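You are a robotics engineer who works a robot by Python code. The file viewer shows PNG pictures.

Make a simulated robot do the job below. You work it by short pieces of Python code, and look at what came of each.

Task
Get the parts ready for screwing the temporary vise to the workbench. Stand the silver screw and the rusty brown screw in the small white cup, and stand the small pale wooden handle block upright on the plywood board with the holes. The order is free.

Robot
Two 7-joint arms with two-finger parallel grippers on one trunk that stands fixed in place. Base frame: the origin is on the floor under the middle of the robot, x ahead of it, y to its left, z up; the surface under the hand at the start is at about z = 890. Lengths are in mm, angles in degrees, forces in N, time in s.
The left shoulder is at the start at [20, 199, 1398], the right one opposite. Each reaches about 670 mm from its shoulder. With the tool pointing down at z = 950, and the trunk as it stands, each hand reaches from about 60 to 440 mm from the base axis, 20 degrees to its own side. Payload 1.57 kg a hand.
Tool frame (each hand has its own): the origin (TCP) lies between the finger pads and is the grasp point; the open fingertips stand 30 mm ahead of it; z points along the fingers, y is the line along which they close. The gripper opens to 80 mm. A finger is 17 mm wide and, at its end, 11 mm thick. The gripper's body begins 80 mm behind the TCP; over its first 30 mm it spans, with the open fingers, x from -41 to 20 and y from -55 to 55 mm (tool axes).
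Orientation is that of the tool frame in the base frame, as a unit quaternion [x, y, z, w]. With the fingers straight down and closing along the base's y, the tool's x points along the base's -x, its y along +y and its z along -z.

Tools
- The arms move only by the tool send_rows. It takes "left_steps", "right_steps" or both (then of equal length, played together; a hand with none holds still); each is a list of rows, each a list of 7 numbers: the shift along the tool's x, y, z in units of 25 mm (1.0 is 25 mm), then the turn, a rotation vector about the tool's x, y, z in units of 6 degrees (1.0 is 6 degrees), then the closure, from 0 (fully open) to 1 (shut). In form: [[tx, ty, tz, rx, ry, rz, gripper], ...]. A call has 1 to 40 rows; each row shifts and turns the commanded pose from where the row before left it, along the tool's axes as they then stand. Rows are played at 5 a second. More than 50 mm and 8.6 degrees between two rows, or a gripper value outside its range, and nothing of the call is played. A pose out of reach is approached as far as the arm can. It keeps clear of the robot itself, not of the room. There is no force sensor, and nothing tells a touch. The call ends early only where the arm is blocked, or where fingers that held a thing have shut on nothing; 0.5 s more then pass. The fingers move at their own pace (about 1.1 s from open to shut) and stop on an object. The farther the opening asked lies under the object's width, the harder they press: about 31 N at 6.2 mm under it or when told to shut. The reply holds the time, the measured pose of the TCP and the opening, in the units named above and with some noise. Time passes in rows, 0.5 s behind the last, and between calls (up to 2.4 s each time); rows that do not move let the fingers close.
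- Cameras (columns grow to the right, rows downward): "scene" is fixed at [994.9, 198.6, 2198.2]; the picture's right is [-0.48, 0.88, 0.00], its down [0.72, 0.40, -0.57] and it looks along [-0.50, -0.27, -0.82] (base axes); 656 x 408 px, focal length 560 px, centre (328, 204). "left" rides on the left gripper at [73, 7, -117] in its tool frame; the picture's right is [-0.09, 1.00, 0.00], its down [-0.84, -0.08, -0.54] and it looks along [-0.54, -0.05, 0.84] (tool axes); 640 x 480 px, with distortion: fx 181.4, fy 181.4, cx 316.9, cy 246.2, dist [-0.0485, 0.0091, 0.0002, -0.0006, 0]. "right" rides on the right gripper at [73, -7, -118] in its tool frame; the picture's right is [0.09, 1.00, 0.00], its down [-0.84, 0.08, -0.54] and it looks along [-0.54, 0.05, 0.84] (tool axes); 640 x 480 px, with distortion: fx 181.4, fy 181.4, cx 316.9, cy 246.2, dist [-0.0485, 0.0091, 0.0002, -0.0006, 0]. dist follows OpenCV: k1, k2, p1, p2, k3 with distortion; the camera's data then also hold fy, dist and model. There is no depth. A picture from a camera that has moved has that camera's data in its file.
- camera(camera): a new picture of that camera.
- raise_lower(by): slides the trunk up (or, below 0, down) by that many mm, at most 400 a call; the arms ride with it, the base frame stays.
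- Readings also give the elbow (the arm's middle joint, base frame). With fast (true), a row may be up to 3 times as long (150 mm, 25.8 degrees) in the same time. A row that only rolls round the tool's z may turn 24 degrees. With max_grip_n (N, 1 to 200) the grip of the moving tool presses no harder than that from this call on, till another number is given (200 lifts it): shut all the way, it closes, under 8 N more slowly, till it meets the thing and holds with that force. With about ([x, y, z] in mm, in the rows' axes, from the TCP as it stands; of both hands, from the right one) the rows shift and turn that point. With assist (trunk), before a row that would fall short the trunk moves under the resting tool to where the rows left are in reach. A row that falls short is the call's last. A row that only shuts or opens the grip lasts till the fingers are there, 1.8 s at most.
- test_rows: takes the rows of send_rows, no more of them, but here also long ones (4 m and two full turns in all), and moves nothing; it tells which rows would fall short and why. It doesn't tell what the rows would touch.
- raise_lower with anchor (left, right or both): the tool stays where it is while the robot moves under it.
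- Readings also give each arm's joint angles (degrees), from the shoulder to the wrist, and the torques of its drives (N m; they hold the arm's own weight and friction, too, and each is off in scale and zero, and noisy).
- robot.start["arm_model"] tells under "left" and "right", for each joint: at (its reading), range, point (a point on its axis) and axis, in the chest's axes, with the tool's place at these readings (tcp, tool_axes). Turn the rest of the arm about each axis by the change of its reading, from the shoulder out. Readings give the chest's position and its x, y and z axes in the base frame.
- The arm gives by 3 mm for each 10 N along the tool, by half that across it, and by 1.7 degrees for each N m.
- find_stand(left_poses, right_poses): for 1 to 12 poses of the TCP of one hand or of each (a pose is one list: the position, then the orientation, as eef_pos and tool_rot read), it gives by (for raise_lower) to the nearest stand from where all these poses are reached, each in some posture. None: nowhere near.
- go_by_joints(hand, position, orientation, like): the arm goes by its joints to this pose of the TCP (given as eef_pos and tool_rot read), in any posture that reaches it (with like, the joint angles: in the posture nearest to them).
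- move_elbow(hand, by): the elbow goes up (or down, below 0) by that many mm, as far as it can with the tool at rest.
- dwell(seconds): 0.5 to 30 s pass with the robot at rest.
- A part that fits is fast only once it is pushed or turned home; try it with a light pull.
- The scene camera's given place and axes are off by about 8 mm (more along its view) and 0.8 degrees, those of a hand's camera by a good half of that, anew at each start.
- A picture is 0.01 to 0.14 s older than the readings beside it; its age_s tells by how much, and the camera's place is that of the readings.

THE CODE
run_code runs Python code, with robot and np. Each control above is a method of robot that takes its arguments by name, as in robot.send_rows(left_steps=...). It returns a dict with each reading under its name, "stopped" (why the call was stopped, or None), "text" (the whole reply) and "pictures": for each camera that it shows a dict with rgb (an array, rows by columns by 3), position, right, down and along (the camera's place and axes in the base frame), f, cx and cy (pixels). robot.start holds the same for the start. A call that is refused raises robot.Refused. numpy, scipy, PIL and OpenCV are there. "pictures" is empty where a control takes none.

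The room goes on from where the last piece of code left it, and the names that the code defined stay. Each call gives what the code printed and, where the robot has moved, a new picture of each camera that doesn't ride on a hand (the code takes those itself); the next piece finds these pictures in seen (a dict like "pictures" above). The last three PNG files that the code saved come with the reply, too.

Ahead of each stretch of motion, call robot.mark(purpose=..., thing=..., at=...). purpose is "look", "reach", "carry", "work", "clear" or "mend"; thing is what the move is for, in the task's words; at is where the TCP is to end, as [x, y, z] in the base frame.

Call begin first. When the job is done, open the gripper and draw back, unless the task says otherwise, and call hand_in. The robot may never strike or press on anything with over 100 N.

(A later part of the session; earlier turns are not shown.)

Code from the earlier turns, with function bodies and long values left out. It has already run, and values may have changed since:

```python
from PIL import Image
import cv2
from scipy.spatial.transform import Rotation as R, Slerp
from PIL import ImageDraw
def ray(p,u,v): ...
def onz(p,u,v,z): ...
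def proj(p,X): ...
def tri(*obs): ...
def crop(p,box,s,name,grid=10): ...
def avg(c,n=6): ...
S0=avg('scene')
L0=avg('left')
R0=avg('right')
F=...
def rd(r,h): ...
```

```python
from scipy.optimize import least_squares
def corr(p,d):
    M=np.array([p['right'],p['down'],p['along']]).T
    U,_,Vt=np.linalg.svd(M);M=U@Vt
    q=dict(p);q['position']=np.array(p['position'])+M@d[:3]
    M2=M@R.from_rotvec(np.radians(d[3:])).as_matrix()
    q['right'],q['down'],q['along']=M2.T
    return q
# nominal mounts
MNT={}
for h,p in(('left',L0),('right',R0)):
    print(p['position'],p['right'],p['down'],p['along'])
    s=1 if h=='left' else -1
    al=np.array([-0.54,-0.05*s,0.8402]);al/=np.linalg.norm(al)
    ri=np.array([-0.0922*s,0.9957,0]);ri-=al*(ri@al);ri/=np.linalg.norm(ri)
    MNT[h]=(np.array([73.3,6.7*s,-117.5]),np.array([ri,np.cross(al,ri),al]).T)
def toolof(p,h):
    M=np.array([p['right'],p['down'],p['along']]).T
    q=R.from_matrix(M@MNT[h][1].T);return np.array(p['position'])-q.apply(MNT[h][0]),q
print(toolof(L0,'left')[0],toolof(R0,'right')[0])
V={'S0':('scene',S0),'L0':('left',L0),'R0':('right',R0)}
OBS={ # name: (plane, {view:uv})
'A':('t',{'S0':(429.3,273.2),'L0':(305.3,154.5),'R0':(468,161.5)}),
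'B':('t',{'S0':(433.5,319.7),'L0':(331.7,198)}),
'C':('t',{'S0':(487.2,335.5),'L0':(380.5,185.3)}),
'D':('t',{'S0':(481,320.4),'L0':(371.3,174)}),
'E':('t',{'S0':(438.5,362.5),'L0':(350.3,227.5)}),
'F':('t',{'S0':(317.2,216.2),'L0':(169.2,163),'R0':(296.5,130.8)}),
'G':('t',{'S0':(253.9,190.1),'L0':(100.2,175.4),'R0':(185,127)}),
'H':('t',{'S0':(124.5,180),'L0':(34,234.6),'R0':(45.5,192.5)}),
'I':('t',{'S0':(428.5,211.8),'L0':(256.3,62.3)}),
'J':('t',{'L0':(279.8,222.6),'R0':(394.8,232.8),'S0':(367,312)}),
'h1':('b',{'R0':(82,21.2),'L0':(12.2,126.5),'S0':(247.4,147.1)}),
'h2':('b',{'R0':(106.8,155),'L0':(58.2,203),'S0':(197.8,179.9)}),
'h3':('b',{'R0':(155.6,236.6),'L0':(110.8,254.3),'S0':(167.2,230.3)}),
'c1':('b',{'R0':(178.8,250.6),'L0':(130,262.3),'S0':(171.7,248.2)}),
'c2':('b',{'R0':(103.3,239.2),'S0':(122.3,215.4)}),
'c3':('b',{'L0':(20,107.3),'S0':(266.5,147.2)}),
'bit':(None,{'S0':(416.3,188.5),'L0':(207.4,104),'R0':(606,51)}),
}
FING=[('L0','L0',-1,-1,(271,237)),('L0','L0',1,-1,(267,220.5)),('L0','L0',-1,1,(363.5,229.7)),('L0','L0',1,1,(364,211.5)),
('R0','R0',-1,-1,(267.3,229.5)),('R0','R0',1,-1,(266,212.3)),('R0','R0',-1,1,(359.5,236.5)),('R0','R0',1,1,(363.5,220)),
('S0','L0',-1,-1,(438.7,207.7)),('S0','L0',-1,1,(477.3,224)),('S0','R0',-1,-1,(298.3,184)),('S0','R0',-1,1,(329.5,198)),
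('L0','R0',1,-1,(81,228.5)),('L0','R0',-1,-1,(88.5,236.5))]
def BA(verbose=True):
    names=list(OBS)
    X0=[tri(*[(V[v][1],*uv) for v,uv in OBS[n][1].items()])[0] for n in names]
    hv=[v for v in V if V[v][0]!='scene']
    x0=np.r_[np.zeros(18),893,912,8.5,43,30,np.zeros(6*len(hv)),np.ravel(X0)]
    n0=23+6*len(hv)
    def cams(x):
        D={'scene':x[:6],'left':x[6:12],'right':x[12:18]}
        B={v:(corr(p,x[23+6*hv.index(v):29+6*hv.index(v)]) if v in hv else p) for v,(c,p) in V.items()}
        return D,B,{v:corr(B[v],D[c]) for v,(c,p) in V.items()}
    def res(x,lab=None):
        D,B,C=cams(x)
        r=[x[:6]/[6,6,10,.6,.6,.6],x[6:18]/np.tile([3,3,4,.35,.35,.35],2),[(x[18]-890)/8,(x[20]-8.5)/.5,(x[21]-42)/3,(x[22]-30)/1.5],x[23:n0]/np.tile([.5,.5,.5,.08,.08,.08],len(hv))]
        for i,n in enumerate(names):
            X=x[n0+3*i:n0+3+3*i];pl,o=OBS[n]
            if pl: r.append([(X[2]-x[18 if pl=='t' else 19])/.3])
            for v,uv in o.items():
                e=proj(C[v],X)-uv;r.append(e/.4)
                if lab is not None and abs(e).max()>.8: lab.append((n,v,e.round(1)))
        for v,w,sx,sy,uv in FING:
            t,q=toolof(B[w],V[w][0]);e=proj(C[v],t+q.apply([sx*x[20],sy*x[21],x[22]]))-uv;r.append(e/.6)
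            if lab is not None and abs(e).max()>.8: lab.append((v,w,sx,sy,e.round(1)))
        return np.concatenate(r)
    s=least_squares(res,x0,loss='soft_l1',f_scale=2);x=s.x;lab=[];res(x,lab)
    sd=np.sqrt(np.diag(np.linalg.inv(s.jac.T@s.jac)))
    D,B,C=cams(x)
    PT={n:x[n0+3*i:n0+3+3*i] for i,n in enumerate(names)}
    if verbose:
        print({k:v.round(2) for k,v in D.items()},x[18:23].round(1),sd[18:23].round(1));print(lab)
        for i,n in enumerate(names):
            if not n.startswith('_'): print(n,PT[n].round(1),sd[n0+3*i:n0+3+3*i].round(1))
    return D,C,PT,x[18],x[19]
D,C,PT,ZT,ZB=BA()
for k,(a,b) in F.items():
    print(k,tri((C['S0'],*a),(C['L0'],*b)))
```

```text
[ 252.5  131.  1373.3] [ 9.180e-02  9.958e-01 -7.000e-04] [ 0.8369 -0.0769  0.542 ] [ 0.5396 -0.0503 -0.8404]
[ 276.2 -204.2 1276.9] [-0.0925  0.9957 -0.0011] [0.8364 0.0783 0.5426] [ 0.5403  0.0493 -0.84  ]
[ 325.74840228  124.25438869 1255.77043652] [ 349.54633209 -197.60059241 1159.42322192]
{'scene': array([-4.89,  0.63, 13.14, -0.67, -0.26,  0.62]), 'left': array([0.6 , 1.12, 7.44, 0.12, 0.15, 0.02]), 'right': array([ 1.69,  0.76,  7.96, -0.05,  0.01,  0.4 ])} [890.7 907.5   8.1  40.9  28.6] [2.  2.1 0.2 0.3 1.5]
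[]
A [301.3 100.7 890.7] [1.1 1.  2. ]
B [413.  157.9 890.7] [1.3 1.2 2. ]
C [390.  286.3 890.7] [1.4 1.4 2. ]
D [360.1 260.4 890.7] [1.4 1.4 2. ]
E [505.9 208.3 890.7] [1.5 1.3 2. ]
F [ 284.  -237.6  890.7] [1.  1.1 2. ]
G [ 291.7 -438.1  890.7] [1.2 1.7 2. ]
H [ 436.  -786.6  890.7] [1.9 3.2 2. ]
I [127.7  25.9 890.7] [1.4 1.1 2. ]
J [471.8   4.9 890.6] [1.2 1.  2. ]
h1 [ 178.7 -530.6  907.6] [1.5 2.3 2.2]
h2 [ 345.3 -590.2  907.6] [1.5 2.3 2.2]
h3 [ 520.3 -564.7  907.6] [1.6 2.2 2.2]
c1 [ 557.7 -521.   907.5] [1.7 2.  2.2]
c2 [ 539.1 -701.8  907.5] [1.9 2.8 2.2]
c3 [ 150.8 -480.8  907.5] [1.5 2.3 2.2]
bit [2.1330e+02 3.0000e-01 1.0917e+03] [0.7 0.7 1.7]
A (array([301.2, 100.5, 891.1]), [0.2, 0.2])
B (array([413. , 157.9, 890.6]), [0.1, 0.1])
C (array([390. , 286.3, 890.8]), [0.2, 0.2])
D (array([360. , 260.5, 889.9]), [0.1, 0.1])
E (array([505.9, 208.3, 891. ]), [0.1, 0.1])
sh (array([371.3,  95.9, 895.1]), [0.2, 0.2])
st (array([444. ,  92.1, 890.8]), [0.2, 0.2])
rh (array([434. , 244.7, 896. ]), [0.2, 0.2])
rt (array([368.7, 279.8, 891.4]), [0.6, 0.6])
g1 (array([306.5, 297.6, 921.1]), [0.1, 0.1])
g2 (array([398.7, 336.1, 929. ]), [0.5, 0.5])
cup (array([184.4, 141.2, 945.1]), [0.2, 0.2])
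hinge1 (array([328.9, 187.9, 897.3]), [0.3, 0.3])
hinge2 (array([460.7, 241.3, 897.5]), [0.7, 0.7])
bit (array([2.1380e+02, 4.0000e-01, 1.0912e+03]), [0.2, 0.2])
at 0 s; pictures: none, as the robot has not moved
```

```python
S,L,Rr=C['S0'],C['L0'],C['R0']
print('block base',onz(S,399.5,179.8,ZT).round(1),onz(S,408.8,184.5,ZT).round(1),onz(S,413,179,ZT).round(1),onz(L,188.5,28.5,ZT).round(1),onz(L,202.5,26.5,ZT).round(1))
for z in(980,990,1000,1010): print(z,[onz(S,*uv,z).round(1) for uv in[(403.8,155.8),(413,160.6),(417.6,155.6),(408.5,150.8)]])
for z in(1100,1150,1200,1250): print('belly',z,[onz(S,*uv,z).round(1) for uv in[(403,110),(443,143),(470,113)]])
print('cup rim',[onz(L,*uv,945).round(1) for uv in[(298,85),(338.5,83),(318,58.2),(318,109.3)]])
print('cup bot',[onz(L,*uv,894).round(1) for uv in[(306,91),(330,90),(318,75.5),(318,104.5)]])
print('drill base',[onz(L,*uv,930).round(1) for uv in[(273,155),(275,202)]],[onz(S,*uv,ZT).round(1) for uv in[(377,291),(355,278),(405,257)]])
print('drill body',[onz(L,*uv,1092).round(1) for uv in[(206,215),(247,212),(216,253),(251,235)]],onz(S,364,254,1092))
crop(L0,(325,140,415,225),12,'a.png')
crop(S0,(430,280,520,365),12,'b.png')
crop(S0,(340,0,656,300),4,'c.png',20)
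```

```text
block base [ 65.7 -89.3 890.7] [ 68.4 -59.1 890.7] [ 45.  -56.3 890.7] [ 69.8 -85.8 890.7] [ 70.  -59.2 890.7]
980 [array([ 49.4, -93.1, 980. ]), array([ 53. , -64.1, 980. ]), array([ 31.2, -59.9, 980. ]), array([ 27.3, -88.8, 980. ])]
990 [array([ 57.2, -90.7, 990. ]), array([ 60.8, -62. , 990. ]), array([ 39.1, -57.9, 990. ]), array([ 35.3, -86.5, 990. ])]
1000 [array([  65. ,  -88.4, 1000. ]), array([  68.6,  -59.9, 1000. ]), array([  47.1,  -55.8, 1000. ]), array([  43.2,  -84.2, 1000. ])]
1010 [array([  72.9,  -86. , 1010. ]), array([  76.4,  -57.8, 1010. ]), array([  55. ,  -53.7, 1010. ]), array([  51.2,  -81.8, 1010. ])]
belly 1100 [array([   3.8, -129.1, 1100. ]), array([  59.7,    5.3, 1100. ]), array([ -67.8,   29.5, 1100. ])]
belly 1150 [array([  49.2, -114.4, 1150. ]), array([ 102.6,   13.8, 1150. ]), array([ -19.,   37., 1150.])]
belly 1200 [array([  94.6,  -99.7, 1200. ]), array([ 145.4,   22.4, 1200. ]), array([  29.7,   44.4, 1200. ])]
belly 1250 [array([ 140. ,  -84.9, 1250. ]), array([ 188.3,   30.9, 1250. ]), array([  78.4,   51.8, 1250. ])]
cup rim [array([180.3, 105.2, 945. ]), array([183.9, 178. , 945. ]), array([147.4, 144.3, 945. ]), array([220. , 137.8, 945. ])]
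cup bot [array([182.2, 116.9, 894. ]), array([184.9, 165.9, 894. ]), array([159.8, 143.6, 894. ]), array([207.1, 139.3, 894. ])]
drill base [array([291.8,  32.6, 930. ]), array([397.2,  14.9, 930. ])] [array([408.9,   3.3, 890.7]), array([402.6, -61.8, 890.7]), array([287.1,  26.1, 890.7])]
drill body [array([ 355.7,  -60.7, 1092. ]), array([ 357.4,    9.1, 1092. ]), array([ 431.1,  -73.6, 1092. ]), array([ 399.7,    3.5, 1092. ])] [ 432.12813587  -31.42896409 1092.        ]
at 0 s; pictures: a.png, b.png, c.png
```

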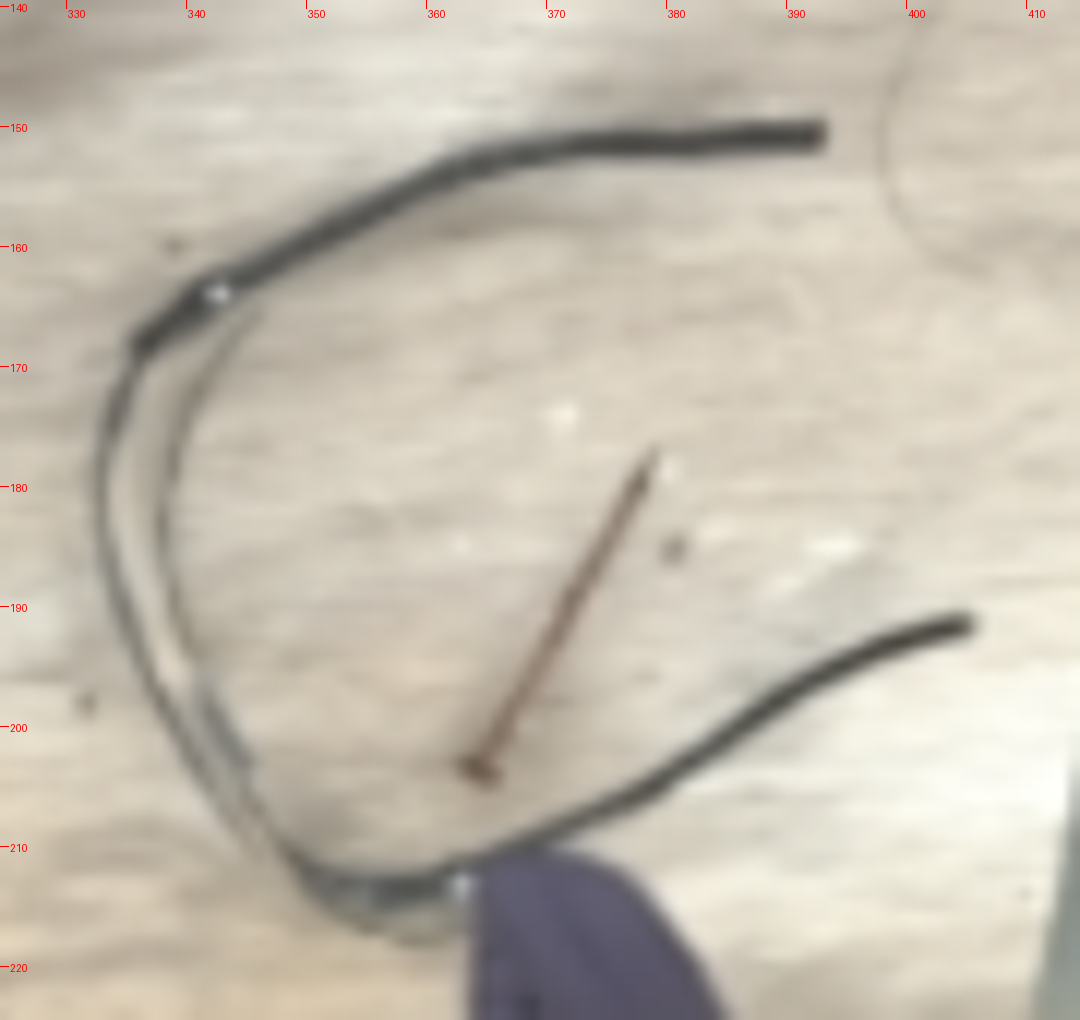

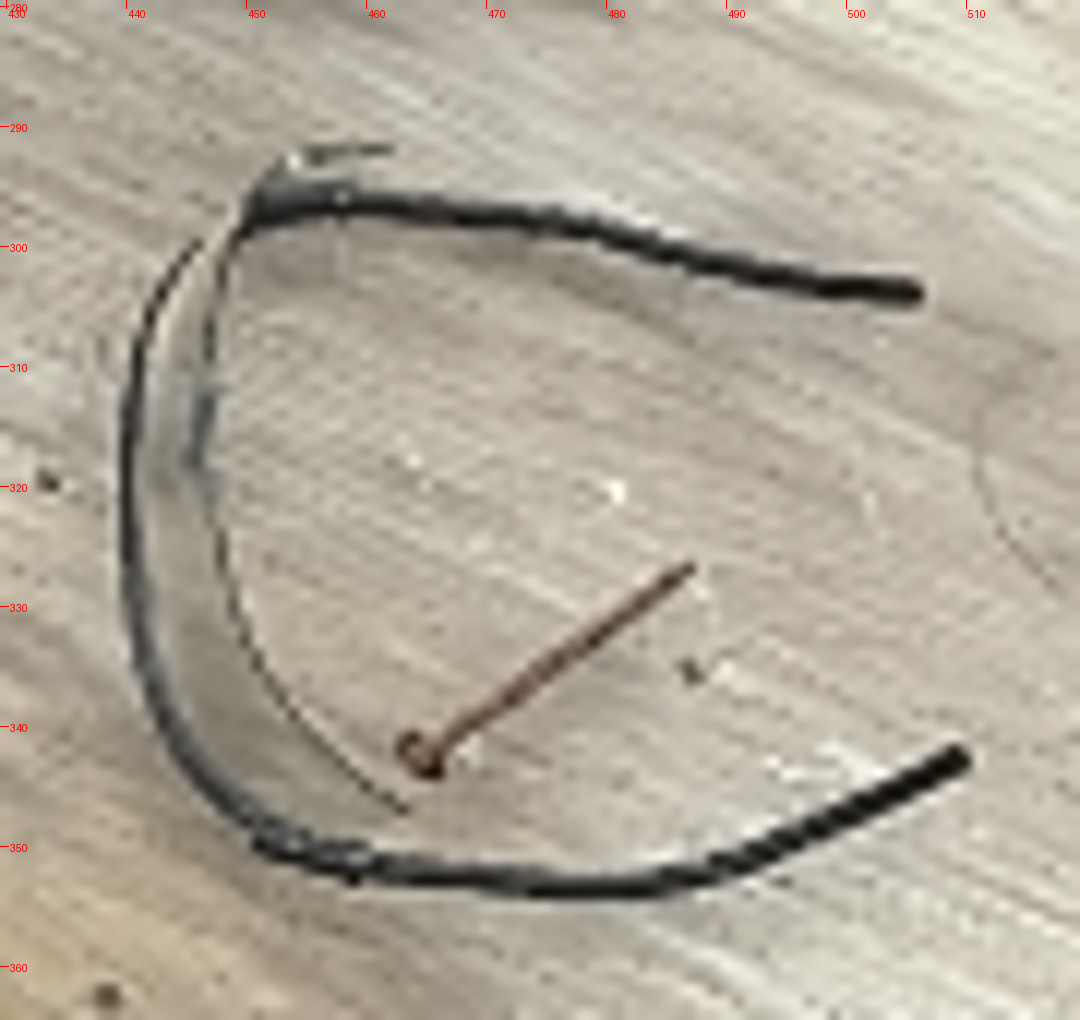

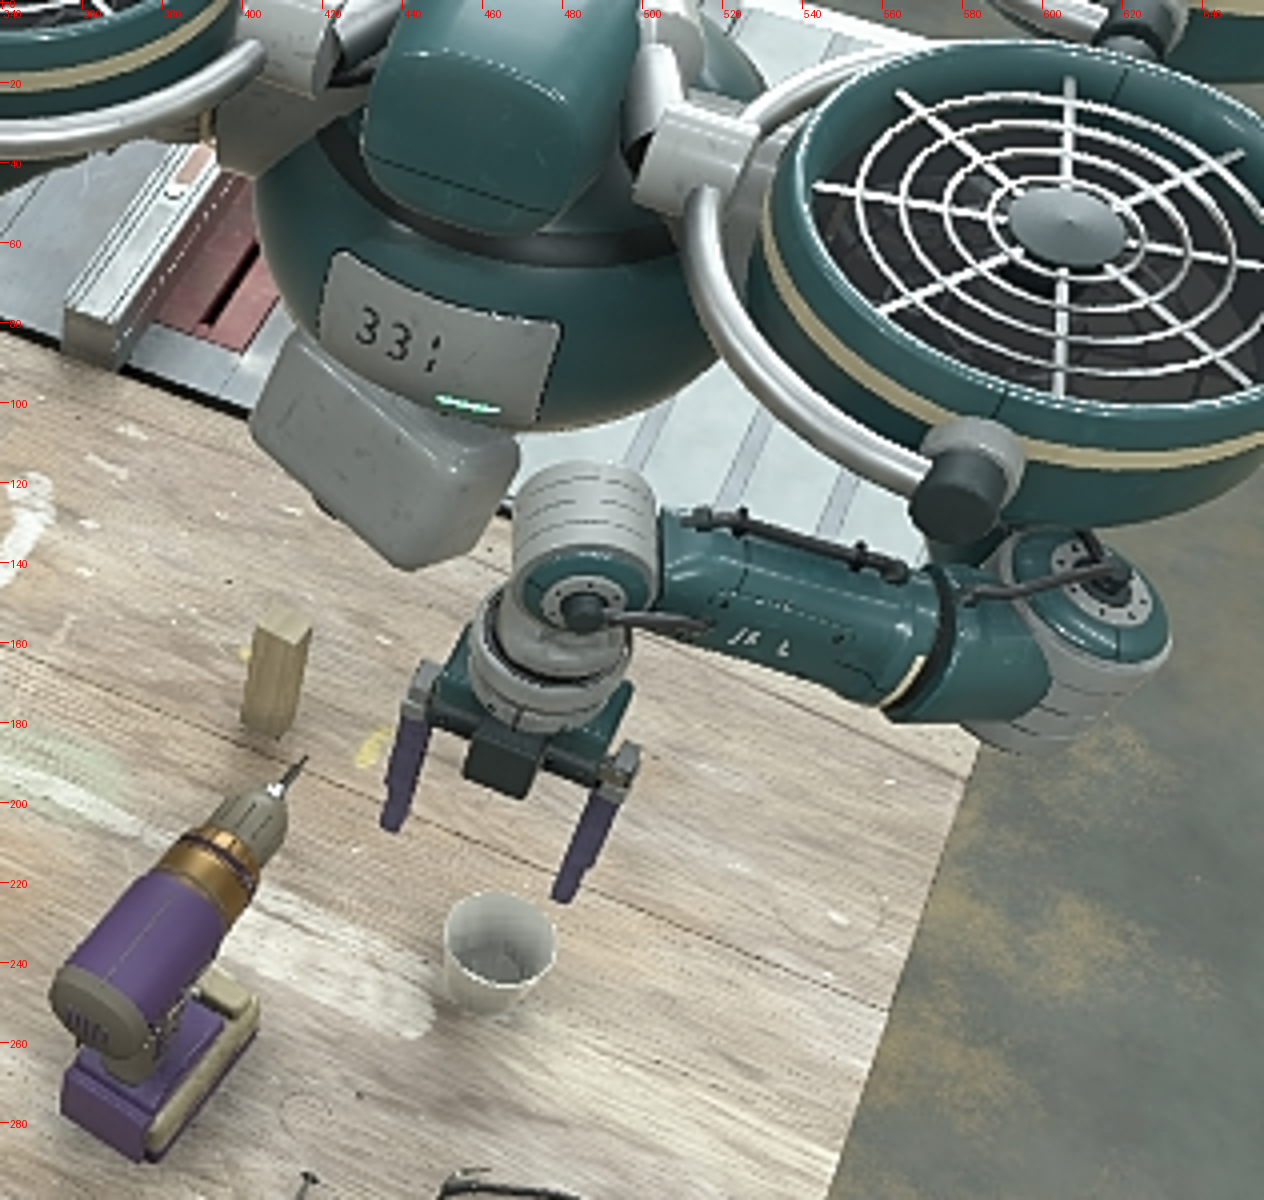

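```python
AM=robot.start['arm_model']
def fk(h,q,cz=1398.3):
    m=AM[h];Rm=np.eye(3);t=np.zeros(3);pts=[]
    for i in range(7):
        p=np.array(m['point'][i]);a=np.array(m['axis'][i]);pts.append(Rm@p+t)
        Ri=R.from_rotvec(a/np.linalg.norm(a)*np.radians(q[i]-m['at'][i])).as_matrix()
        t=Rm@(p-Ri@p)+t;Rm=Rm@Ri
    o=np.array([0,0,cz])
    return Rm@m['tcp']+t+o,R.from_matrix(Rm@np.array(m['tool_axes']).T),np.array(pts)+o
def ik(h,p,rot,q0,cz=1398.3,w=.02):
    rg=np.array(AM[h]['range']);q0=np.clip(q0,rg[:,0]+.1,rg[:,1]-.1)
    def f(q):
        t,r,_=fk(h,q,cz);return np.r_[t-p,np.degrees((r*rot.inv()).as_rotvec())*3,w*(q-q0)]
    s=least_squares(f,q0,bounds=(rg[:,0],rg[:,1]));return s.x,np.linalg.norm(s.fun[:6])
DOWN=R.from_quat([0,1,0,0])
def ori(yaw,tilt=0,roll=0):
    # yaw: heading of tool -x; tilt>0: fingers lean toward that heading
    return R.from_euler('z',yaw,degrees=True)*R.from_euler('x',roll,degrees=True)*R.from_euler('y',-tilt,degrees=True)*DOWN
def torows(p0,r0,poses):
    rows=[]
    for p,r,g in poses:
        rows.append([*(r0.inv().apply(np.array(p)-p0)/25),*(np.degrees((r0.inv()*r).as_rotvec())/6),g]);p0,r0=np.array(p,float),r
    return [[float(x) for x in w] for w in rows]
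CMD={'left':[np.array([325.8,124.5,1255.6]),DOWN,0.],'right':[np.array([350.3,-198.5,1159.3]),DOWN,0.]}
def test(h,poses):
    r=robot.test_rows(**{h+'_steps':torows(*CMD[h][:2],poses)});print(r['text']);return r
for dz in (0,100):
  for o in (ori(-7),ori(83,25),ori(83,40)):
    print(dz,end=' ');r=test('right',[(np.array([56,-72,990+dz])-o.apply([0,0,65]),o,0),([56,-72,990+dz],o,0)])
print(r.keys())
print(robot.find_stand(left_poses=[[419,253,922,*ori(152).as_quat()],[386,95,922,*ori(-3).as_quat()]])['text'])
```

```text
0 right hand would fall short: row 1, 2 (row 1: joint 4 at its end (1 is at the shoulder); short by 128.0 mm and 3.0 degrees; another posture of the arm reaches the last pose; with assist the robot looks for a place from which the rows are in reach)
0 right hand would fall short: row 1, 2 (row 1: joint 4 at its end (1 is at the shoulder); short by 182.0 mm and 47.0 degrees; another posture of the arm reaches the last pose; with assist the robot looks for a place from which the rows are in reach)
0 right hand would fall short: row 1, 2 (row 1: joint 4 at its end (1 is at the shoulder); short by 193.0 mm and 52.0 degrees; another posture of the arm reaches the last pose; with assist the robot looks for a place from which the rows are in reach)
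100 right hand would fall short: row 1, 2 (row 1: joint 4 at its end (1 is at the shoulder); short by 156.0 mm and 3.0 degrees; the last pose is in reach with the trunk moved by 100.0 mm; with assist the robot looks for a place from which the rows are in reach)
100 right hand would fall short: row 1, 2 (row 1: joint 4 at its end (1 is at the shoulder); short by 188.0 mm and 51.0 degrees; the last pose is in reach with the trunk moved by 100.0 mm; with assist the robot looks for a place from which the rows are in reach)
100 right hand would fall short: row 1, 2 (row 1: joint 4 at its end (1 is at the shoulder); short by 198.0 mm and 57.0 degrees; the last pose is in reach with the trunk moved by 50.0 mm; with assist the robot looks for a place from which the rows are in reach)
dict_keys(['stopped', 'text', 'right hand would fall short', 'pictures'])
by: -300.0
at 0 s; pictures: scene
```

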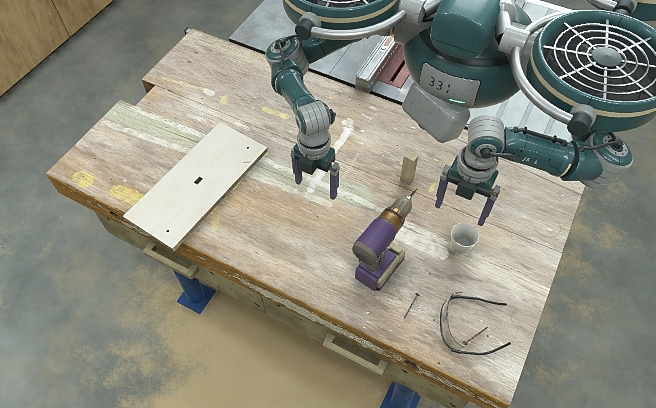

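```python
np.set_printoptions(suppress=True,linewidth=160,precision=2)
for j4 in(2,10,20,40,60,80,100,120,130,144):
    q=np.array(AM['right']['at']);q[3]=j4;pts=fk('right',q)[2];print(j4,np.linalg.norm(pts[5]-pts[1]).round())
for o in (ori(-7),ori(83,25),ori(-7,-20),ori(-7,20)):
  for z in (990,1050):
    q,e=ik('right',[56,-72,z],o,AM['right']['at']);pts=fk('right',q)[2];print(z,q.round(),round(e,1),pts[3].round(),pts[5].round(),np.linalg.norm(pts[5]-pts[1]).round())
for nm,p,o in(('r0',[419,253,922],ori(152)),('r0f',[419,253,922],ori(-28)),('r-10',[415,255,922],ori(152,-10)),('r-20',[410,258,922],ori(152,-20)),('r-30',[405,260,922],ori(-28,30)),('s0',[386,95,922],ori(-3)),('s15',[378,95,922],ori(-3,15)),('s30',[371,95,922],ori(-3,30))):
    print(nm,robot.find_stand(left_poses=[[*p,*o.as_quat()]])['text'],[ (cz,round(ik('left',p,o,[50,30,-60,60,100,-80,70 if o.apply([1,0,0])[0]<0 else -100],cz)[1],1)) for cz in(1398,1300,1250,1200,1150)])
```

```text
2 461.0
10 463.0
20 462.0
40 450.0
60 425.0
80 386.0
100 336.0
120 276.0
130 242.0
144 193.0
990 [  21.   29. -100.  131. -164.   99.  -71.] 0.0 [  95. -291. 1189.] [  56.  -72. 1200.] 238.0
1050 [  24.   24.  -98.  144. -157.  115.  -65.] 1.2 [ 111. -274. 1189.] [  56.  -70. 1259.] 193.0
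990 [  20.   53.  -97.  135. -164.   56. -172.] 17.5 [  73. -374. 1241.] [  71. -159. 1182.] 226.0
1050 [  19.   56.  -95.  144. -164.   60. -172.] 27.7 [  69. -384. 1252.] [  69. -164. 1215.] 193.0
990 [  22.   31.  -85.  123. -135.   92.  -85.] 0.0 [ 104. -302. 1198.] [ 127.  -81. 1187.] 265.0
1050 [  27.   31.  -83.  137. -127.  102.  -75.] 0.0 [ 124. -299. 1206.] [ 127.  -81. 1247.] 220.0
990 [  43.    1. -141.  127. -164.  109.  -26.] 0.1 [ 167. -188. 1208.] [ -15.  -63. 1187.] 253.0
1050 [  54.  -12. -140.  140. -144.  115.   -8.] 0.1 [ 196. -133. 1248.] [ -15.  -63. 1247.] 206.0
r0 by: -300.0 [(1398, np.float64(32.8)), (1300, np.float64(16.7)), (1250, np.float64(12.9)), (1200, np.float64(10.9)), (1150, np.float64(10.4))]
r0f by: -300.0 [(1398, np.float64(13.9)), (1300, np.float64(0.0)), (1250, np.float64(0.0)), (1200, np.float64(0.0)), (1150, np.float64(0.0))]
r-10 by: -300.0 [(1398, np.float64(20.3)), (1300, np.float64(6.8)), (1250, np.float64(4.0)), (1200, np.float64(2.9)), (1150, np.float64(2.9))]
r-20 by: -200.0 [(1398, np.float64(11.0)), (1300, np.float64(0.3)), (1250, np.float64(0.1)), (1200, np.float64(0.1)), (1150, np.float64(0.1))]
r-30 by: -100.0 [(1398, np.float64(0.1)), (1300, np.float64(0.0)), (1250, np.float64(0.0)), (1200, np.float64(0.0)), (1150, np.float64(0.0))]
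s0 by: -300.0 [(1398, np.float64(0.9)), (1300, np.float64(0.0)), (1250, np.float64(0.0)), (1200, np.float64(0.0)), (1150, np.float64(0.0))]
s15 by: -100.0 [(1398, np.float64(0.0)), (1300, np.float64(0.0)), (1250, np.float64(0.0)), (1200, np.float64(0.0)), (1150, np.float64(0.0))]
s30 by: -100.0 [(1398, np.float64(0.0)), (1300, np.float64(0.0)), (1250, np.float64(0.0)), (1200, np.float64(0.0)), (1150, np.float64(0.0))]
at 0 s; pictures: scene
```

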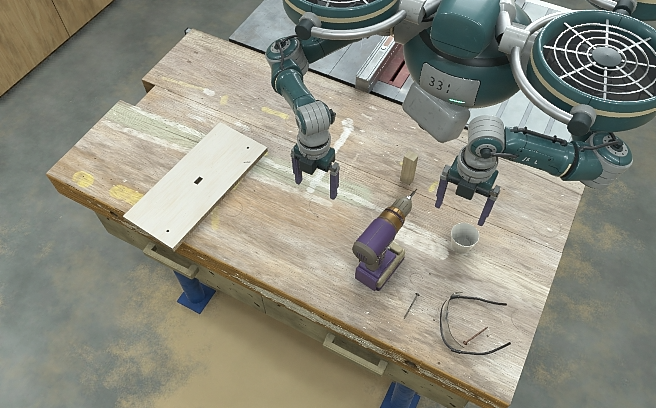

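```python
from scipy.ndimage import gaussian_filter1d
def path(start,wps,v=32,w=7,smooth=1.2,ease=2):
    # start,wps: (pos,rot,grip); returns evenly timed poses with rounded corners
    K=[start]+list(wps)
    Pp=np.array([k[0] for k in K],float);Rs=R.concatenate([k[1] for k in K]);G=np.array([k[2] for k in K],float)
    d=np.maximum(np.maximum(np.linalg.norm(np.diff(Pp,axis=0),axis=1)/v,np.degrees((Rs[:-1].inv()*Rs[1:]).magnitude())/w),.05)
    T=np.r_[0,np.cumsum(d)];n=1001;t=np.linspace(0,T[-1],n)
    Q=Slerp(T,Rs)(t).as_quat()
    for i in range(1,n):
        if Q[i]@Q[i-1]<0:Q[i]*=-1
    Y=np.c_[np.array([np.interp(t,T,Pp[:,i]) for i in range(3)]).T,Q,np.interp(t,T,G)]
    if smooth and len(wps)>1:
        Z=np.r_[2*Y[0]-Y[:0:-1],Y,2*Y[-1]-Y[-2::-1]]
        Y=gaussian_filter1d(Z,min(smooth/T[-1]*n,n/4.2),axis=0)[n-1:2*n-1]
    N=int(np.ceil(T[-1]+ease));sp=np.minimum(1,np.minimum(np.arange(1,N+1),np.arange(N,0,-1))/(ease+1));s=np.cumsum(sp)/sp.sum()*T[-1]
    Z=np.array([np.interp(s,t,Y[:,i]) for i in range(8)]).T
    return [(z[:3],R.from_quat(z[3:7]),float(np.clip(z[7],0,1))) for z in Z]
def tst(h,wps,n=38):
    ps=path(CMD[h],wps);N=len(ps)
    if N>n: ps=[ps[i] for i in np.unique(np.linspace(0,N-1,n).round().astype(int))]
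    print(N,len(ps),end=' ');return test(h,ps)
for yaw,tl in((-7,0),(-7,-15),(-7,-30),(83,0),(83,25),(83,45),(83,60),(-97,0),(-97,-25),(-97,-45),(-97,-60)):
    o=ori(yaw,tl);g=np.array([56,-72,985.])
    pre=g+[50,-10,30] if yaw==-7 else g+[-6,-50,30]
    print(yaw,tl,end=': ');tst('right',[([220,-190,1040],ori(yaw/2,tl/2),0),(pre,o,0),(g,o,0)])
```

```text
-7 0: 15 15 right hand would fall short: row 11, 12, 13 (row 11: the arm would meet the robot's body; short by 16.0 mm and 0.0 degrees; another posture of the arm reaches the last pose; with assist the robot looks for a place from which the rows are in reach)
-7 -15: 15 15 every row is in reach
-7 -30: 15 15 every row is in reach
83 0: 16 16 every row is in reach
83 25: 17 17 right hand would fall short: row 12, 14, 15 (row 12: joint 4 at its end (1 is at the shoulder); short by 19.0 mm and 4.0 degrees; another posture of the arm reaches the last pose; with assist the robot looks for a place from which the rows are in reach)
83 45: 18 18 right hand would fall short: row 13, 14, 15, 16 (row 13: joint 5, 7 at its end (1 is at the shoulder); short by 9.0 mm and 4.0 degrees; another posture of the arm reaches the last pose; with assist the robot looks for a place from which the rows are in reach)
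83 60: 19 19 right hand would fall short: row 14, 15, 16, 17 (row 14: joint 5, 7 at its end (1 is at the shoulder); short by 27.0 mm and 7.0 degrees; another posture of the arm reaches the last pose; with assist the robot looks for a place from which the rows are in reach)
-97 0: 18 18 every row is in reach
-97 -25: 19 19 every row is in reach
-97 -45: 20 20 every row is in reach
-97 -60: 20 20 every row is in reach
at 0 s; pictures: scene
```

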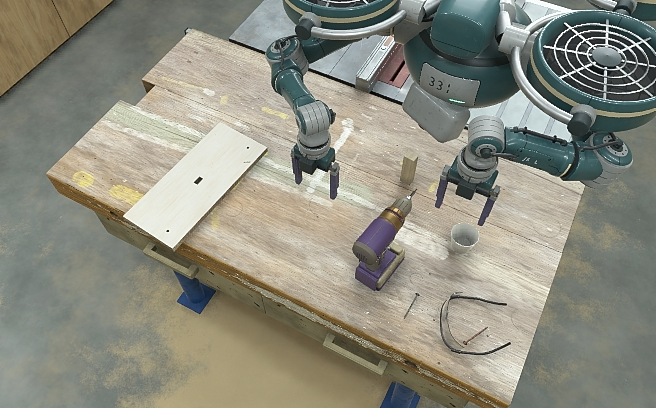

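```python
for yaw,tl,y2 in((83,0,10),(83,10,-10),(83,15,-10),(83,15,-30),(-97,-25,-170)):
    o=ori(yaw,tl);g=np.array([56,-72,985.]);pre=g+[-6,-50,30];o2=ori(y2,tl)
    print(yaw,tl,y2,end=': ');tst('right',[([170,-200,1035],ori(yaw*.6,tl/2),0),(pre,o,0),(g,o,0),(g+[0,-5,35],o,0),([130,-200,1035],ori(yaw*.75+y2*.25,tl),0),([235,-555,1045],o2,0),([238,-562,1002],o2,0)])
```

```text
83 0 10: 35 35 right hand would fall short: row 11, 16, 19, 25, 26, 27, 28, 29, 30, 31, 32 (row 11: joint 4 at its end (1 is at the shoulder); short by 19.0 mm and 4.0 degrees; another posture of the arm reaches the last pose; with assist the robot looks for a place from which the rows are in reach)
83 10 -10: 35 35 right hand would fall short: row 10, 11, 12, 18, 28, 29, 30, 31, 32, 33 (row 10: joint 4 at its end (1 is at the shoulder); short by 15.0 mm and 3.0 degrees; another posture of the arm reaches the last pose; with assist the robot looks for a place from which the rows are in reach)
83 15 -10: 35 35 right hand would fall short: row 10, 11, 12, 18, 28, 29, 30, 31, 32, 33, 35 (row 10: joint 4 at its end (1 is at the shoulder); short by 20.0 mm and 5.0 degrees; another posture of the arm reaches the last pose; with assist the robot looks for a place from which the rows are in reach)
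83 15 -30: 35 35 right hand would fall short: row 10, 11, 12, 18 (row 10: joint 4 at its end (1 is at the shoulder); short by 21.0 mm and 5.0 degrees; another posture of the arm reaches the last pose; with assist the robot looks for a place from which the rows are in reach)
-97 -25 -170: 37 37 right hand would fall short: row 20, 21 (row 20: joint 4 at its end (1 is at the shoulder); short by 25.0 mm and 3.0 degrees; another posture of the arm reaches the last pose; with assist the robot looks for a place from which the rows are in reach)
at 0 s; pictures: scene
```

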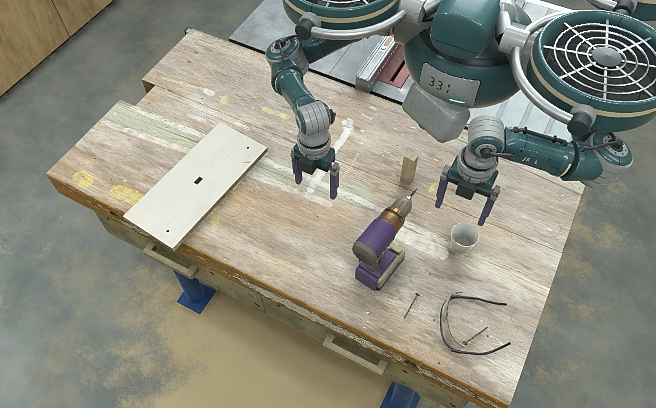

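```python
for yaw,tl,y2 in((83,10,-30),(83,15,-30),(83,20,-30)):
    o=ori(yaw,tl);g=np.array([56,-72,975.]);pre=g+[-2,-50,12];o2=ori(y2,tl)
    print(yaw,tl,y2,end=': ');tst('right',[([170,-190,1020],ori(yaw*.6,tl/2),0),(pre,o,0),(g,o,0),(g+[0,0,25],o,0),([160,-200,1015],ori(yaw*.7+y2*.3,tl),0),([230,-545,1030],o2,0),([232,-555,992],o2,0)])
```

```text
83 10 -30: 35 35 right hand would fall short: row 13, 14, 33, 34 (row 13: joint 5 at its end (1 is at the shoulder); short by 26.0 mm and 5.0 degrees; another posture of the arm reaches the last pose; with assist the robot looks for a place from which the rows are in reach)
83 15 -30: 35 35 right hand would fall short: row 12, 13, 14, 33, 34, 35 (row 12: joint 5, 7 at its end (1 is at the shoulder); short by 9.0 mm and 2.0 degrees; another posture of the arm reaches the last pose; with assist the robot looks for a place from which the rows are in reach)
83 20 -30: 35 35 right hand would fall short: row 12, 13, 14, 26 (row 12: joint 5, 7 at its end (1 is at the shoulder); short by 10.0 mm and 2.0 degrees; another posture of the arm reaches the last pose; with assist the robot looks for a place from which the rows are in reach)
at 0 s; pictures: scene
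```

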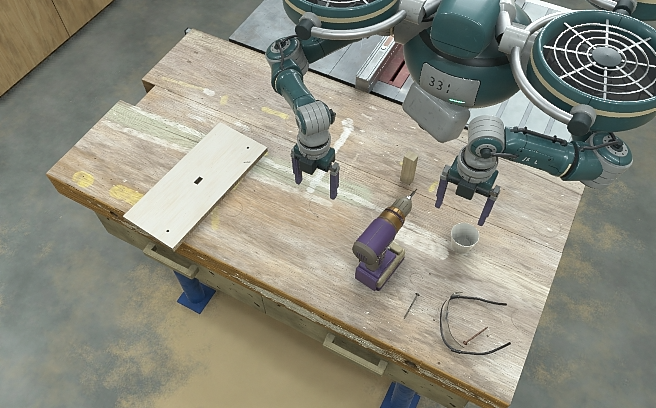

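```python
for yaw,tl,y2 in((-97,-15,-190),(-97,-25,-190),(-97,-35,-190),(-97,-45,-180)):
    o=ori(yaw,tl);g=np.array([56,-74,975.]);pre=g+[-5,-50,25];o2=ori(y2,tl)
    print(yaw,tl,y2,end=': ');tst('right',[([170,-180,1030],ori(yaw*.6,tl/2),0),(pre,o,0),(g,o,0),(g+[0,0,30],o,0),([190,-200,1020],ori(yaw*.6+y2*.4,tl),0),([235,-555,1030],o2,0),([238,-562,992],o2,0)])
for yaw,tl,y2 in((-7,-15,40),(-7,-10,40)):
    o=ori(yaw,tl);g=np.array([56,-72,978.]);pre=g+[40,-10,30];o2=ori(y2,tl)
    print(yaw,tl,y2,end=': ');tst('right',[([170,-180,1030],ori(yaw*.6,tl/2),0),(pre,o,0),(g,o,0),(g+[0,0,30],o,0),([160,-220,1020],ori(yaw*.6+y2*.4,tl),0),([215,-535,1030],o2,0),([218,-542,992],o2,0)])
```

```text
-97 -15 -190: 37 37 right hand would fall short: row 15, 16 (row 15: joint 4, 5 at its end (1 is at the shoulder); short by 11.0 mm and 2.0 degrees; another posture of the arm reaches the last pose; with assist the robot looks for a place from which the rows are in reach)
-97 -25 -190: 38 38 every row is in reach
-97 -35 -190: 38 38 every row is in reach
-97 -45 -180: 39 38 right hand would fall short: row 27, 28, 29, 30 (row 27: joint 1, 5 at its end (1 is at the shoulder); short by 22.0 mm and 3.0 degrees; another posture of the arm reaches the last pose; with assist the robot looks for a place from which the rows are in reach)
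-7 -15 40: 33 33 right hand would fall short: row 26, 27, 28, 29, 30, 31, 32, 33 (row 26: joint 7 at its end (1 is at the shoulder); short by 14.0 mm and 1.0 degrees; another posture of the arm reaches the last pose; with assist the robot looks for a place from which the rows are in reach)
-7 -10 40: 33 33 right hand would fall short: row 13, 14, 26, 27, 28, 29, 30, 31, 32, 33 (row 13: the arm would meet the robot's body; short by 16.0 mm and 0.0 degrees; another posture of the arm reaches the last pose; with assist the robot looks for a place from which the rows are in reach)
at 0 s; pictures: scene
```

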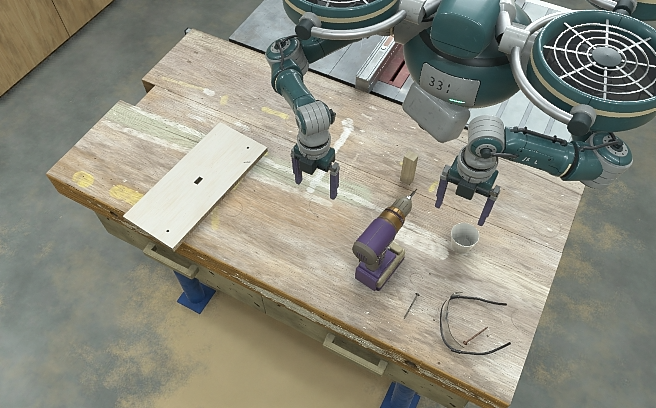

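```python
LAST={}
def go(h,ps,check=True,**kw):
    rows=torows(*CMD[h][:2],ps)
    if check:
        t=robot.test_rows(**{h+'_steps':rows})['text']
        if 'every row' not in t: print('NOT SENT',t);return None
    r=robot.send_rows(**{h+'_steps':rows},**kw);LAST['r']=r
    CMD[h]=[np.array(ps[-1][0],float),ps[-1][1],ps[-1][2]]
    p,q=rd(r,h)
    print(r['stopped'],'pos',p,'err',p-CMD[h][0],np.degrees((q*CMD[h][1].inv()).as_rotvec()),'w',r[h+'_grip_width'],'q',r[h+'_joint angles'],'tq',r[h+'_joint torques'],'chest',r['chest position'],'elbow',r[h+'_elbow'])
    return r
ob=ori(-97,-30);gb=np.array([56,-73,975.]);pre=gb+[-6,-52,32]
robot.mark(purpose='reach',thing='small pale wooden handle block',at=gb.tolist())
r=go('right',path(CMD['right'],[([165,-185,1035],ori(-62,-16),0),(pre,ob,0)]))
if r:
    R1=avg('right');Image.fromarray(R1['rgb']).resize((1280,960),Image.LANCZOS).save('r.png');print(toolof(R1,'right')[0])
```

```text
None pos [  48.9 -125.3 1005.7] err [-1.1 -0.3 -1.3] [0.3  0.08 0.06] w 80.0 q [-35.4, 67.4, -45.3, 138.4, -162.8, 37.7, -17.9] tq [-0.03, 2.83, 0.09, 3.5, 0.12, -0.36, -0.07] chest [0.3, -0.0, 1398.3] elbow [-24.6, -416.2, 1297.3]
[  50.15 -125.21 1006.35]
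at 4 s; pictures: scene, r.png
```

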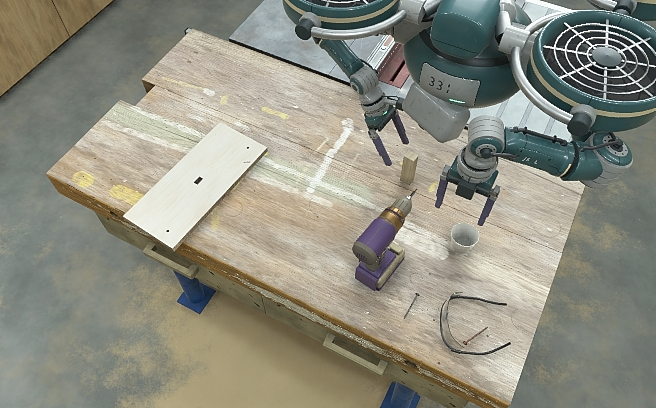

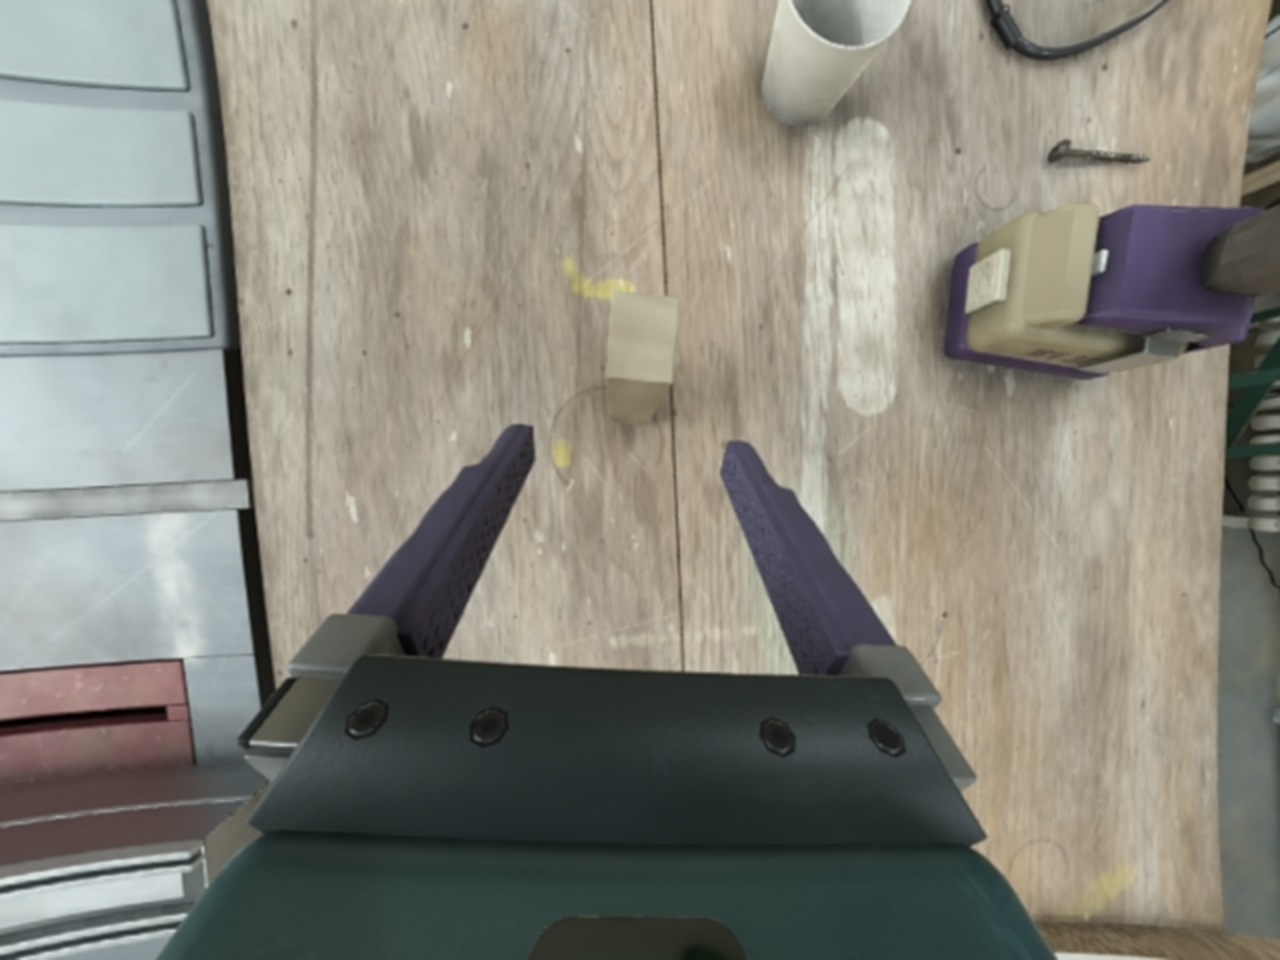

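```python
def ortho(p,c,z,half,res):
    g=np.arange(-half,half+res/2,res);xx,yy=np.meshgrid(c[0]+g,c[1]+g,indexing='ij')
    uv=proj(p,np.c_[xx.ravel(),yy.ravel(),np.full(xx.size,z)]).reshape(*xx.shape,2).astype(np.float32)
    return cv2.remap(p['rgb'],uv[...,0],uv[...,1],cv2.INTER_CUBIC)
def blob(p,uv,sign=-1,rad=3,s=1.0):
    g=p['rgb'].astype(np.float32).mean(2);d=sign*(cv2.GaussianBlur(g,(0,0),s)-cv2.GaussianBlur(g,(0,0),s*2.5))
    u,v=np.round(uv).astype(int);w=d[v-rad:v+rad+1,u-rad:u+rad+1];j,i=np.unravel_index(w.argmax(),w.shape);u+=i-rad;v+=j-rad
    f=lambda a,b,c:.5*(a-c)/(a-2*b+c)
    return (float(u+f(*d[v,u-1:u+2])),float(v+f(*d[v-1:v+2,u]))),float(d[v,u])
V['R1']=('right',R1);c=corr(R1,D['right'])
for n,sg in(('A',-1),('B',-1),('F',-1),('I',1)):
    uv=proj(c,PT[n]);b=blob(c,uv,sg);print(n,uv,b);OBS[n][1]['R1']=b[0]
crop(R1,(285,130,360,225),10,'a.png')
crop(R1,(365,0,590,100),6,'b.png')
for uv,sg in(((232,12.5),-1),((255,156.5),-1),((144,145.5),-1)):
    b=blob(c,uv,sg);X=onz(c,*b[0],ZT);print(b,X,proj(C['S0'],X),blob(S0,proj(C['S0'],X),sg,2,.8))
```

```text
A [478.34  74.97] ((478.4221567809582, 75.0155850816518), 26.603477478027344)
B [552.04  32.92] ((552.0540868230164, 33.1362829208374), 24.916183471679688)
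F [471.81 307.62] ((472.1222079023719, 306.9490911141038), 22.719039916992188)
I [363.06 126.8 ] ((364.0536545775831, 126.40957856178284), 13.180023193359375)
((232.15334452688694, 12.68776884675026), 23.059234619140625) [-40.75 183.62 890.67] [503.58 189.4 ] ((503.4911792576313, 188.88247924298048), 13.84283447265625)
((251.5641360282898, 151.38750398159027), 1.857147216796875) [-24.05  -3.13 890.67] [439.48 168.91] ((439.1335860043764, 166.94649271667004), 10.266265869140625)
((143.88677667826414, 145.6065258681774), 30.387771606445312) [-167.22   12.24  890.67] [462.18 137.33] ((462.0475635305047, 136.9489558674395), 17.81640625)
at 4 s; pictures: a.png, b.png
```

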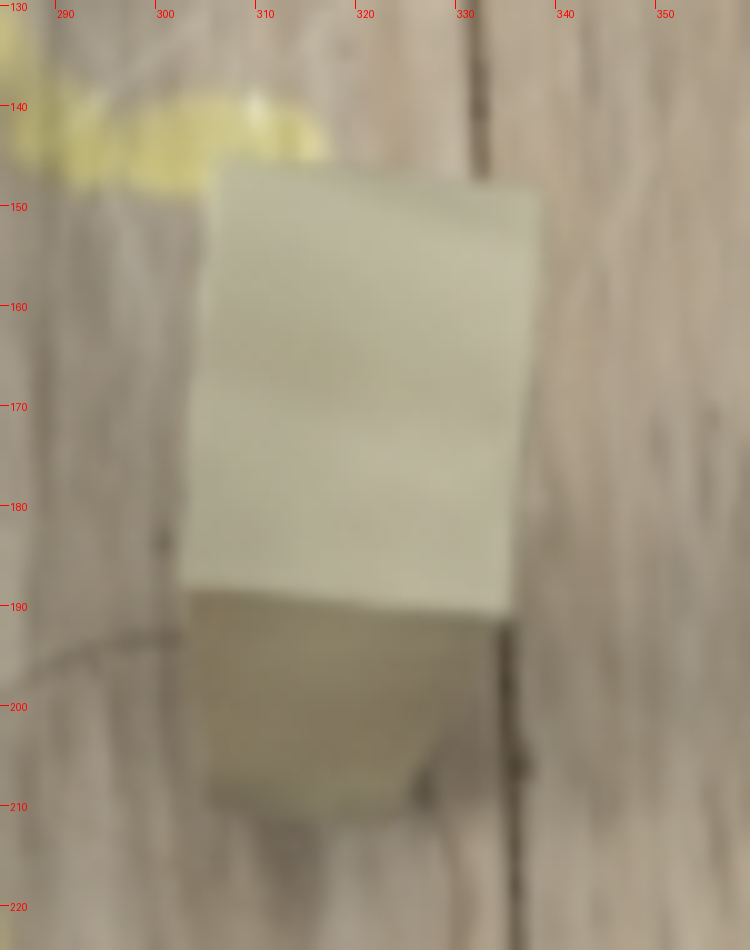

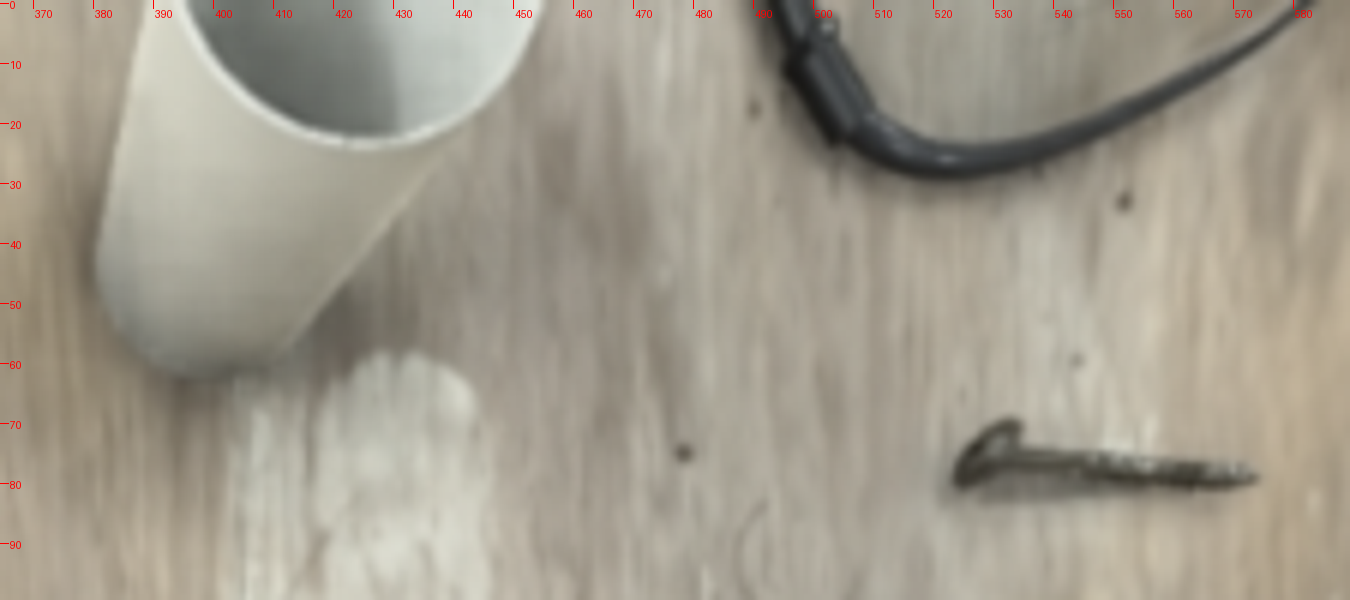

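```python
OBS['k1']=(None,{'S0':(403.8,155.8),'R1':(335.6,190.8)})
OBS['k2']=(None,{'S0':(413,160.6),'R1':(338.8,148.5)})
OBS['k3']=(None,{'S0':(417.6,155.6),'R1':(306,145.3)})
OBS['sh']=(None,{'S0':(417,294),'L0':(306.8,184.8),'R1':(529,75)})
OBS['st']=(None,{'S0':(403.7,318.3),'L0':(308.5,211),'R1':(574,79)})
D,C,PT,ZT,ZB=BA()
zt=np.mean([PT[k][2] for k in('k1','k2','k3')])
cs=np.array([onz(C['R1'],*uv,zt) for uv in[(335.6,190.8),(338.8,148.5),(306,145.3),(302.5,188)]]);print(cs,cs.mean(0))
d=cs[1]-cs[0]+cs[2]-cs[3];print(np.degrees(np.arctan2(d[1],d[0])))
```

```text
{'scene': array([-5.89, -0.09, 13.6 , -0.7 , -0.21,  0.64]), 'left': array([0.59, 1.24, 7.33, 0.07, 0.15, 0.05]), 'right': array([ 1.65,  1.07,  7.82, -0.02,  0.02,  0.39])} [891.1 908.1   8.1  40.8  28.2] [1.5 1.8 0.2 0.3 1.4]
[]
A [301.4 100.7 891.1] [0.8 0.8 1.5]
B [413.1 157.8 891.1] [1.1 0.9 1.6]
C [390.4 286.3 891.1] [1.3 1.2 1.6]
D [360.5 260.4 891.1] [1.2 1.2 1.6]
E [506.2 208.2 891.1] [1.4 1.2 1.6]
F [ 284.2 -237.   891.1] [0.8 0.8 1.5]
G [ 291.8 -437.6  891.1] [1.1 1.4 1.6]
H [ 435.8 -785.7  891.1] [1.7 2.7 1.6]
I [128.5  26.2 891.2] [0.7 0.8 1.5]
J [471.9   5.  891.1] [1.1 1.  1.6]
h1 [ 179.  -529.8  908.1] [1.3 1.7 1.8]
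h2 [ 345.3 -589.4  908.2] [1.3 1.9 1.8]
h3 [ 520.1 -564.1  908.2] [1.5 1.9 1.8]
c1 [ 557.5 -520.4  908.1] [1.5 1.8 1.8]
c2 [ 538.8 -701.   908.1] [1.8 2.4 1.8]
c3 [ 151.1 -479.9  908.1] [1.3 1.8 1.8]
bit [ 213.6    0.4 1092. ] [0.6 0.6 1.5]
k1 [  67.7  -88.2 1002.8] [0.6 0.9 2.1]
k2 [  71.3  -58.  1004.4] [0.6 1.  1.9]
k3 [  47.6  -54.  1002.2] [0.6 1.1 2. ]
sh [371.9  95.9 897.1] [1.  0.9 1.6]
st [444.9  92.  894. ] [1.2 0.9 1.7]
[[  67.64  -88.39 1003.14]
 [  71.52  -57.38 1003.14]
 [  47.52  -54.42 1003.14]
 [  43.42  -85.45 1003.14]] [  57.52  -71.41 1003.14]
82.6683371489704
at 4 s; pictures: none, as the robot has not moved
```

```python
gb=np.array([57.2,-74,977.]);ob=ori(-97.3,-30)
robot.mark(purpose='reach',thing='small pale wooden handle block',at=gb.tolist())
r=go('right',path(CMD['right'],[(gb,ob,.42)],v=22)+[(gb,ob,1.)],max_grip_n=18)
if r:
    R2=avg('right');Image.fromarray(R2['rgb']).resize((1280,960),Image.LANCZOS).save('r.png');print(toolof(R2,'right')[0])
```

```text
None pos [ 55.7 -74.8 976.4] err [-1.5 -0.8 -0.6] [-0.03 -0.17  0.12] w 24.7 q [-31.3, 47.1, -47.2, 130.5, -163.7, 48.7, -27.6] tq [-1.41, 1.89, 0.44, 4.02, 0.08, -0.37, -0.05] chest [0.6, -0.2, 1395.8] elbow [-58.7, -362.4, 1234.0]
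[ 56.09 -73.4  976.31]
at 7 s; pictures: scene, r.png
```

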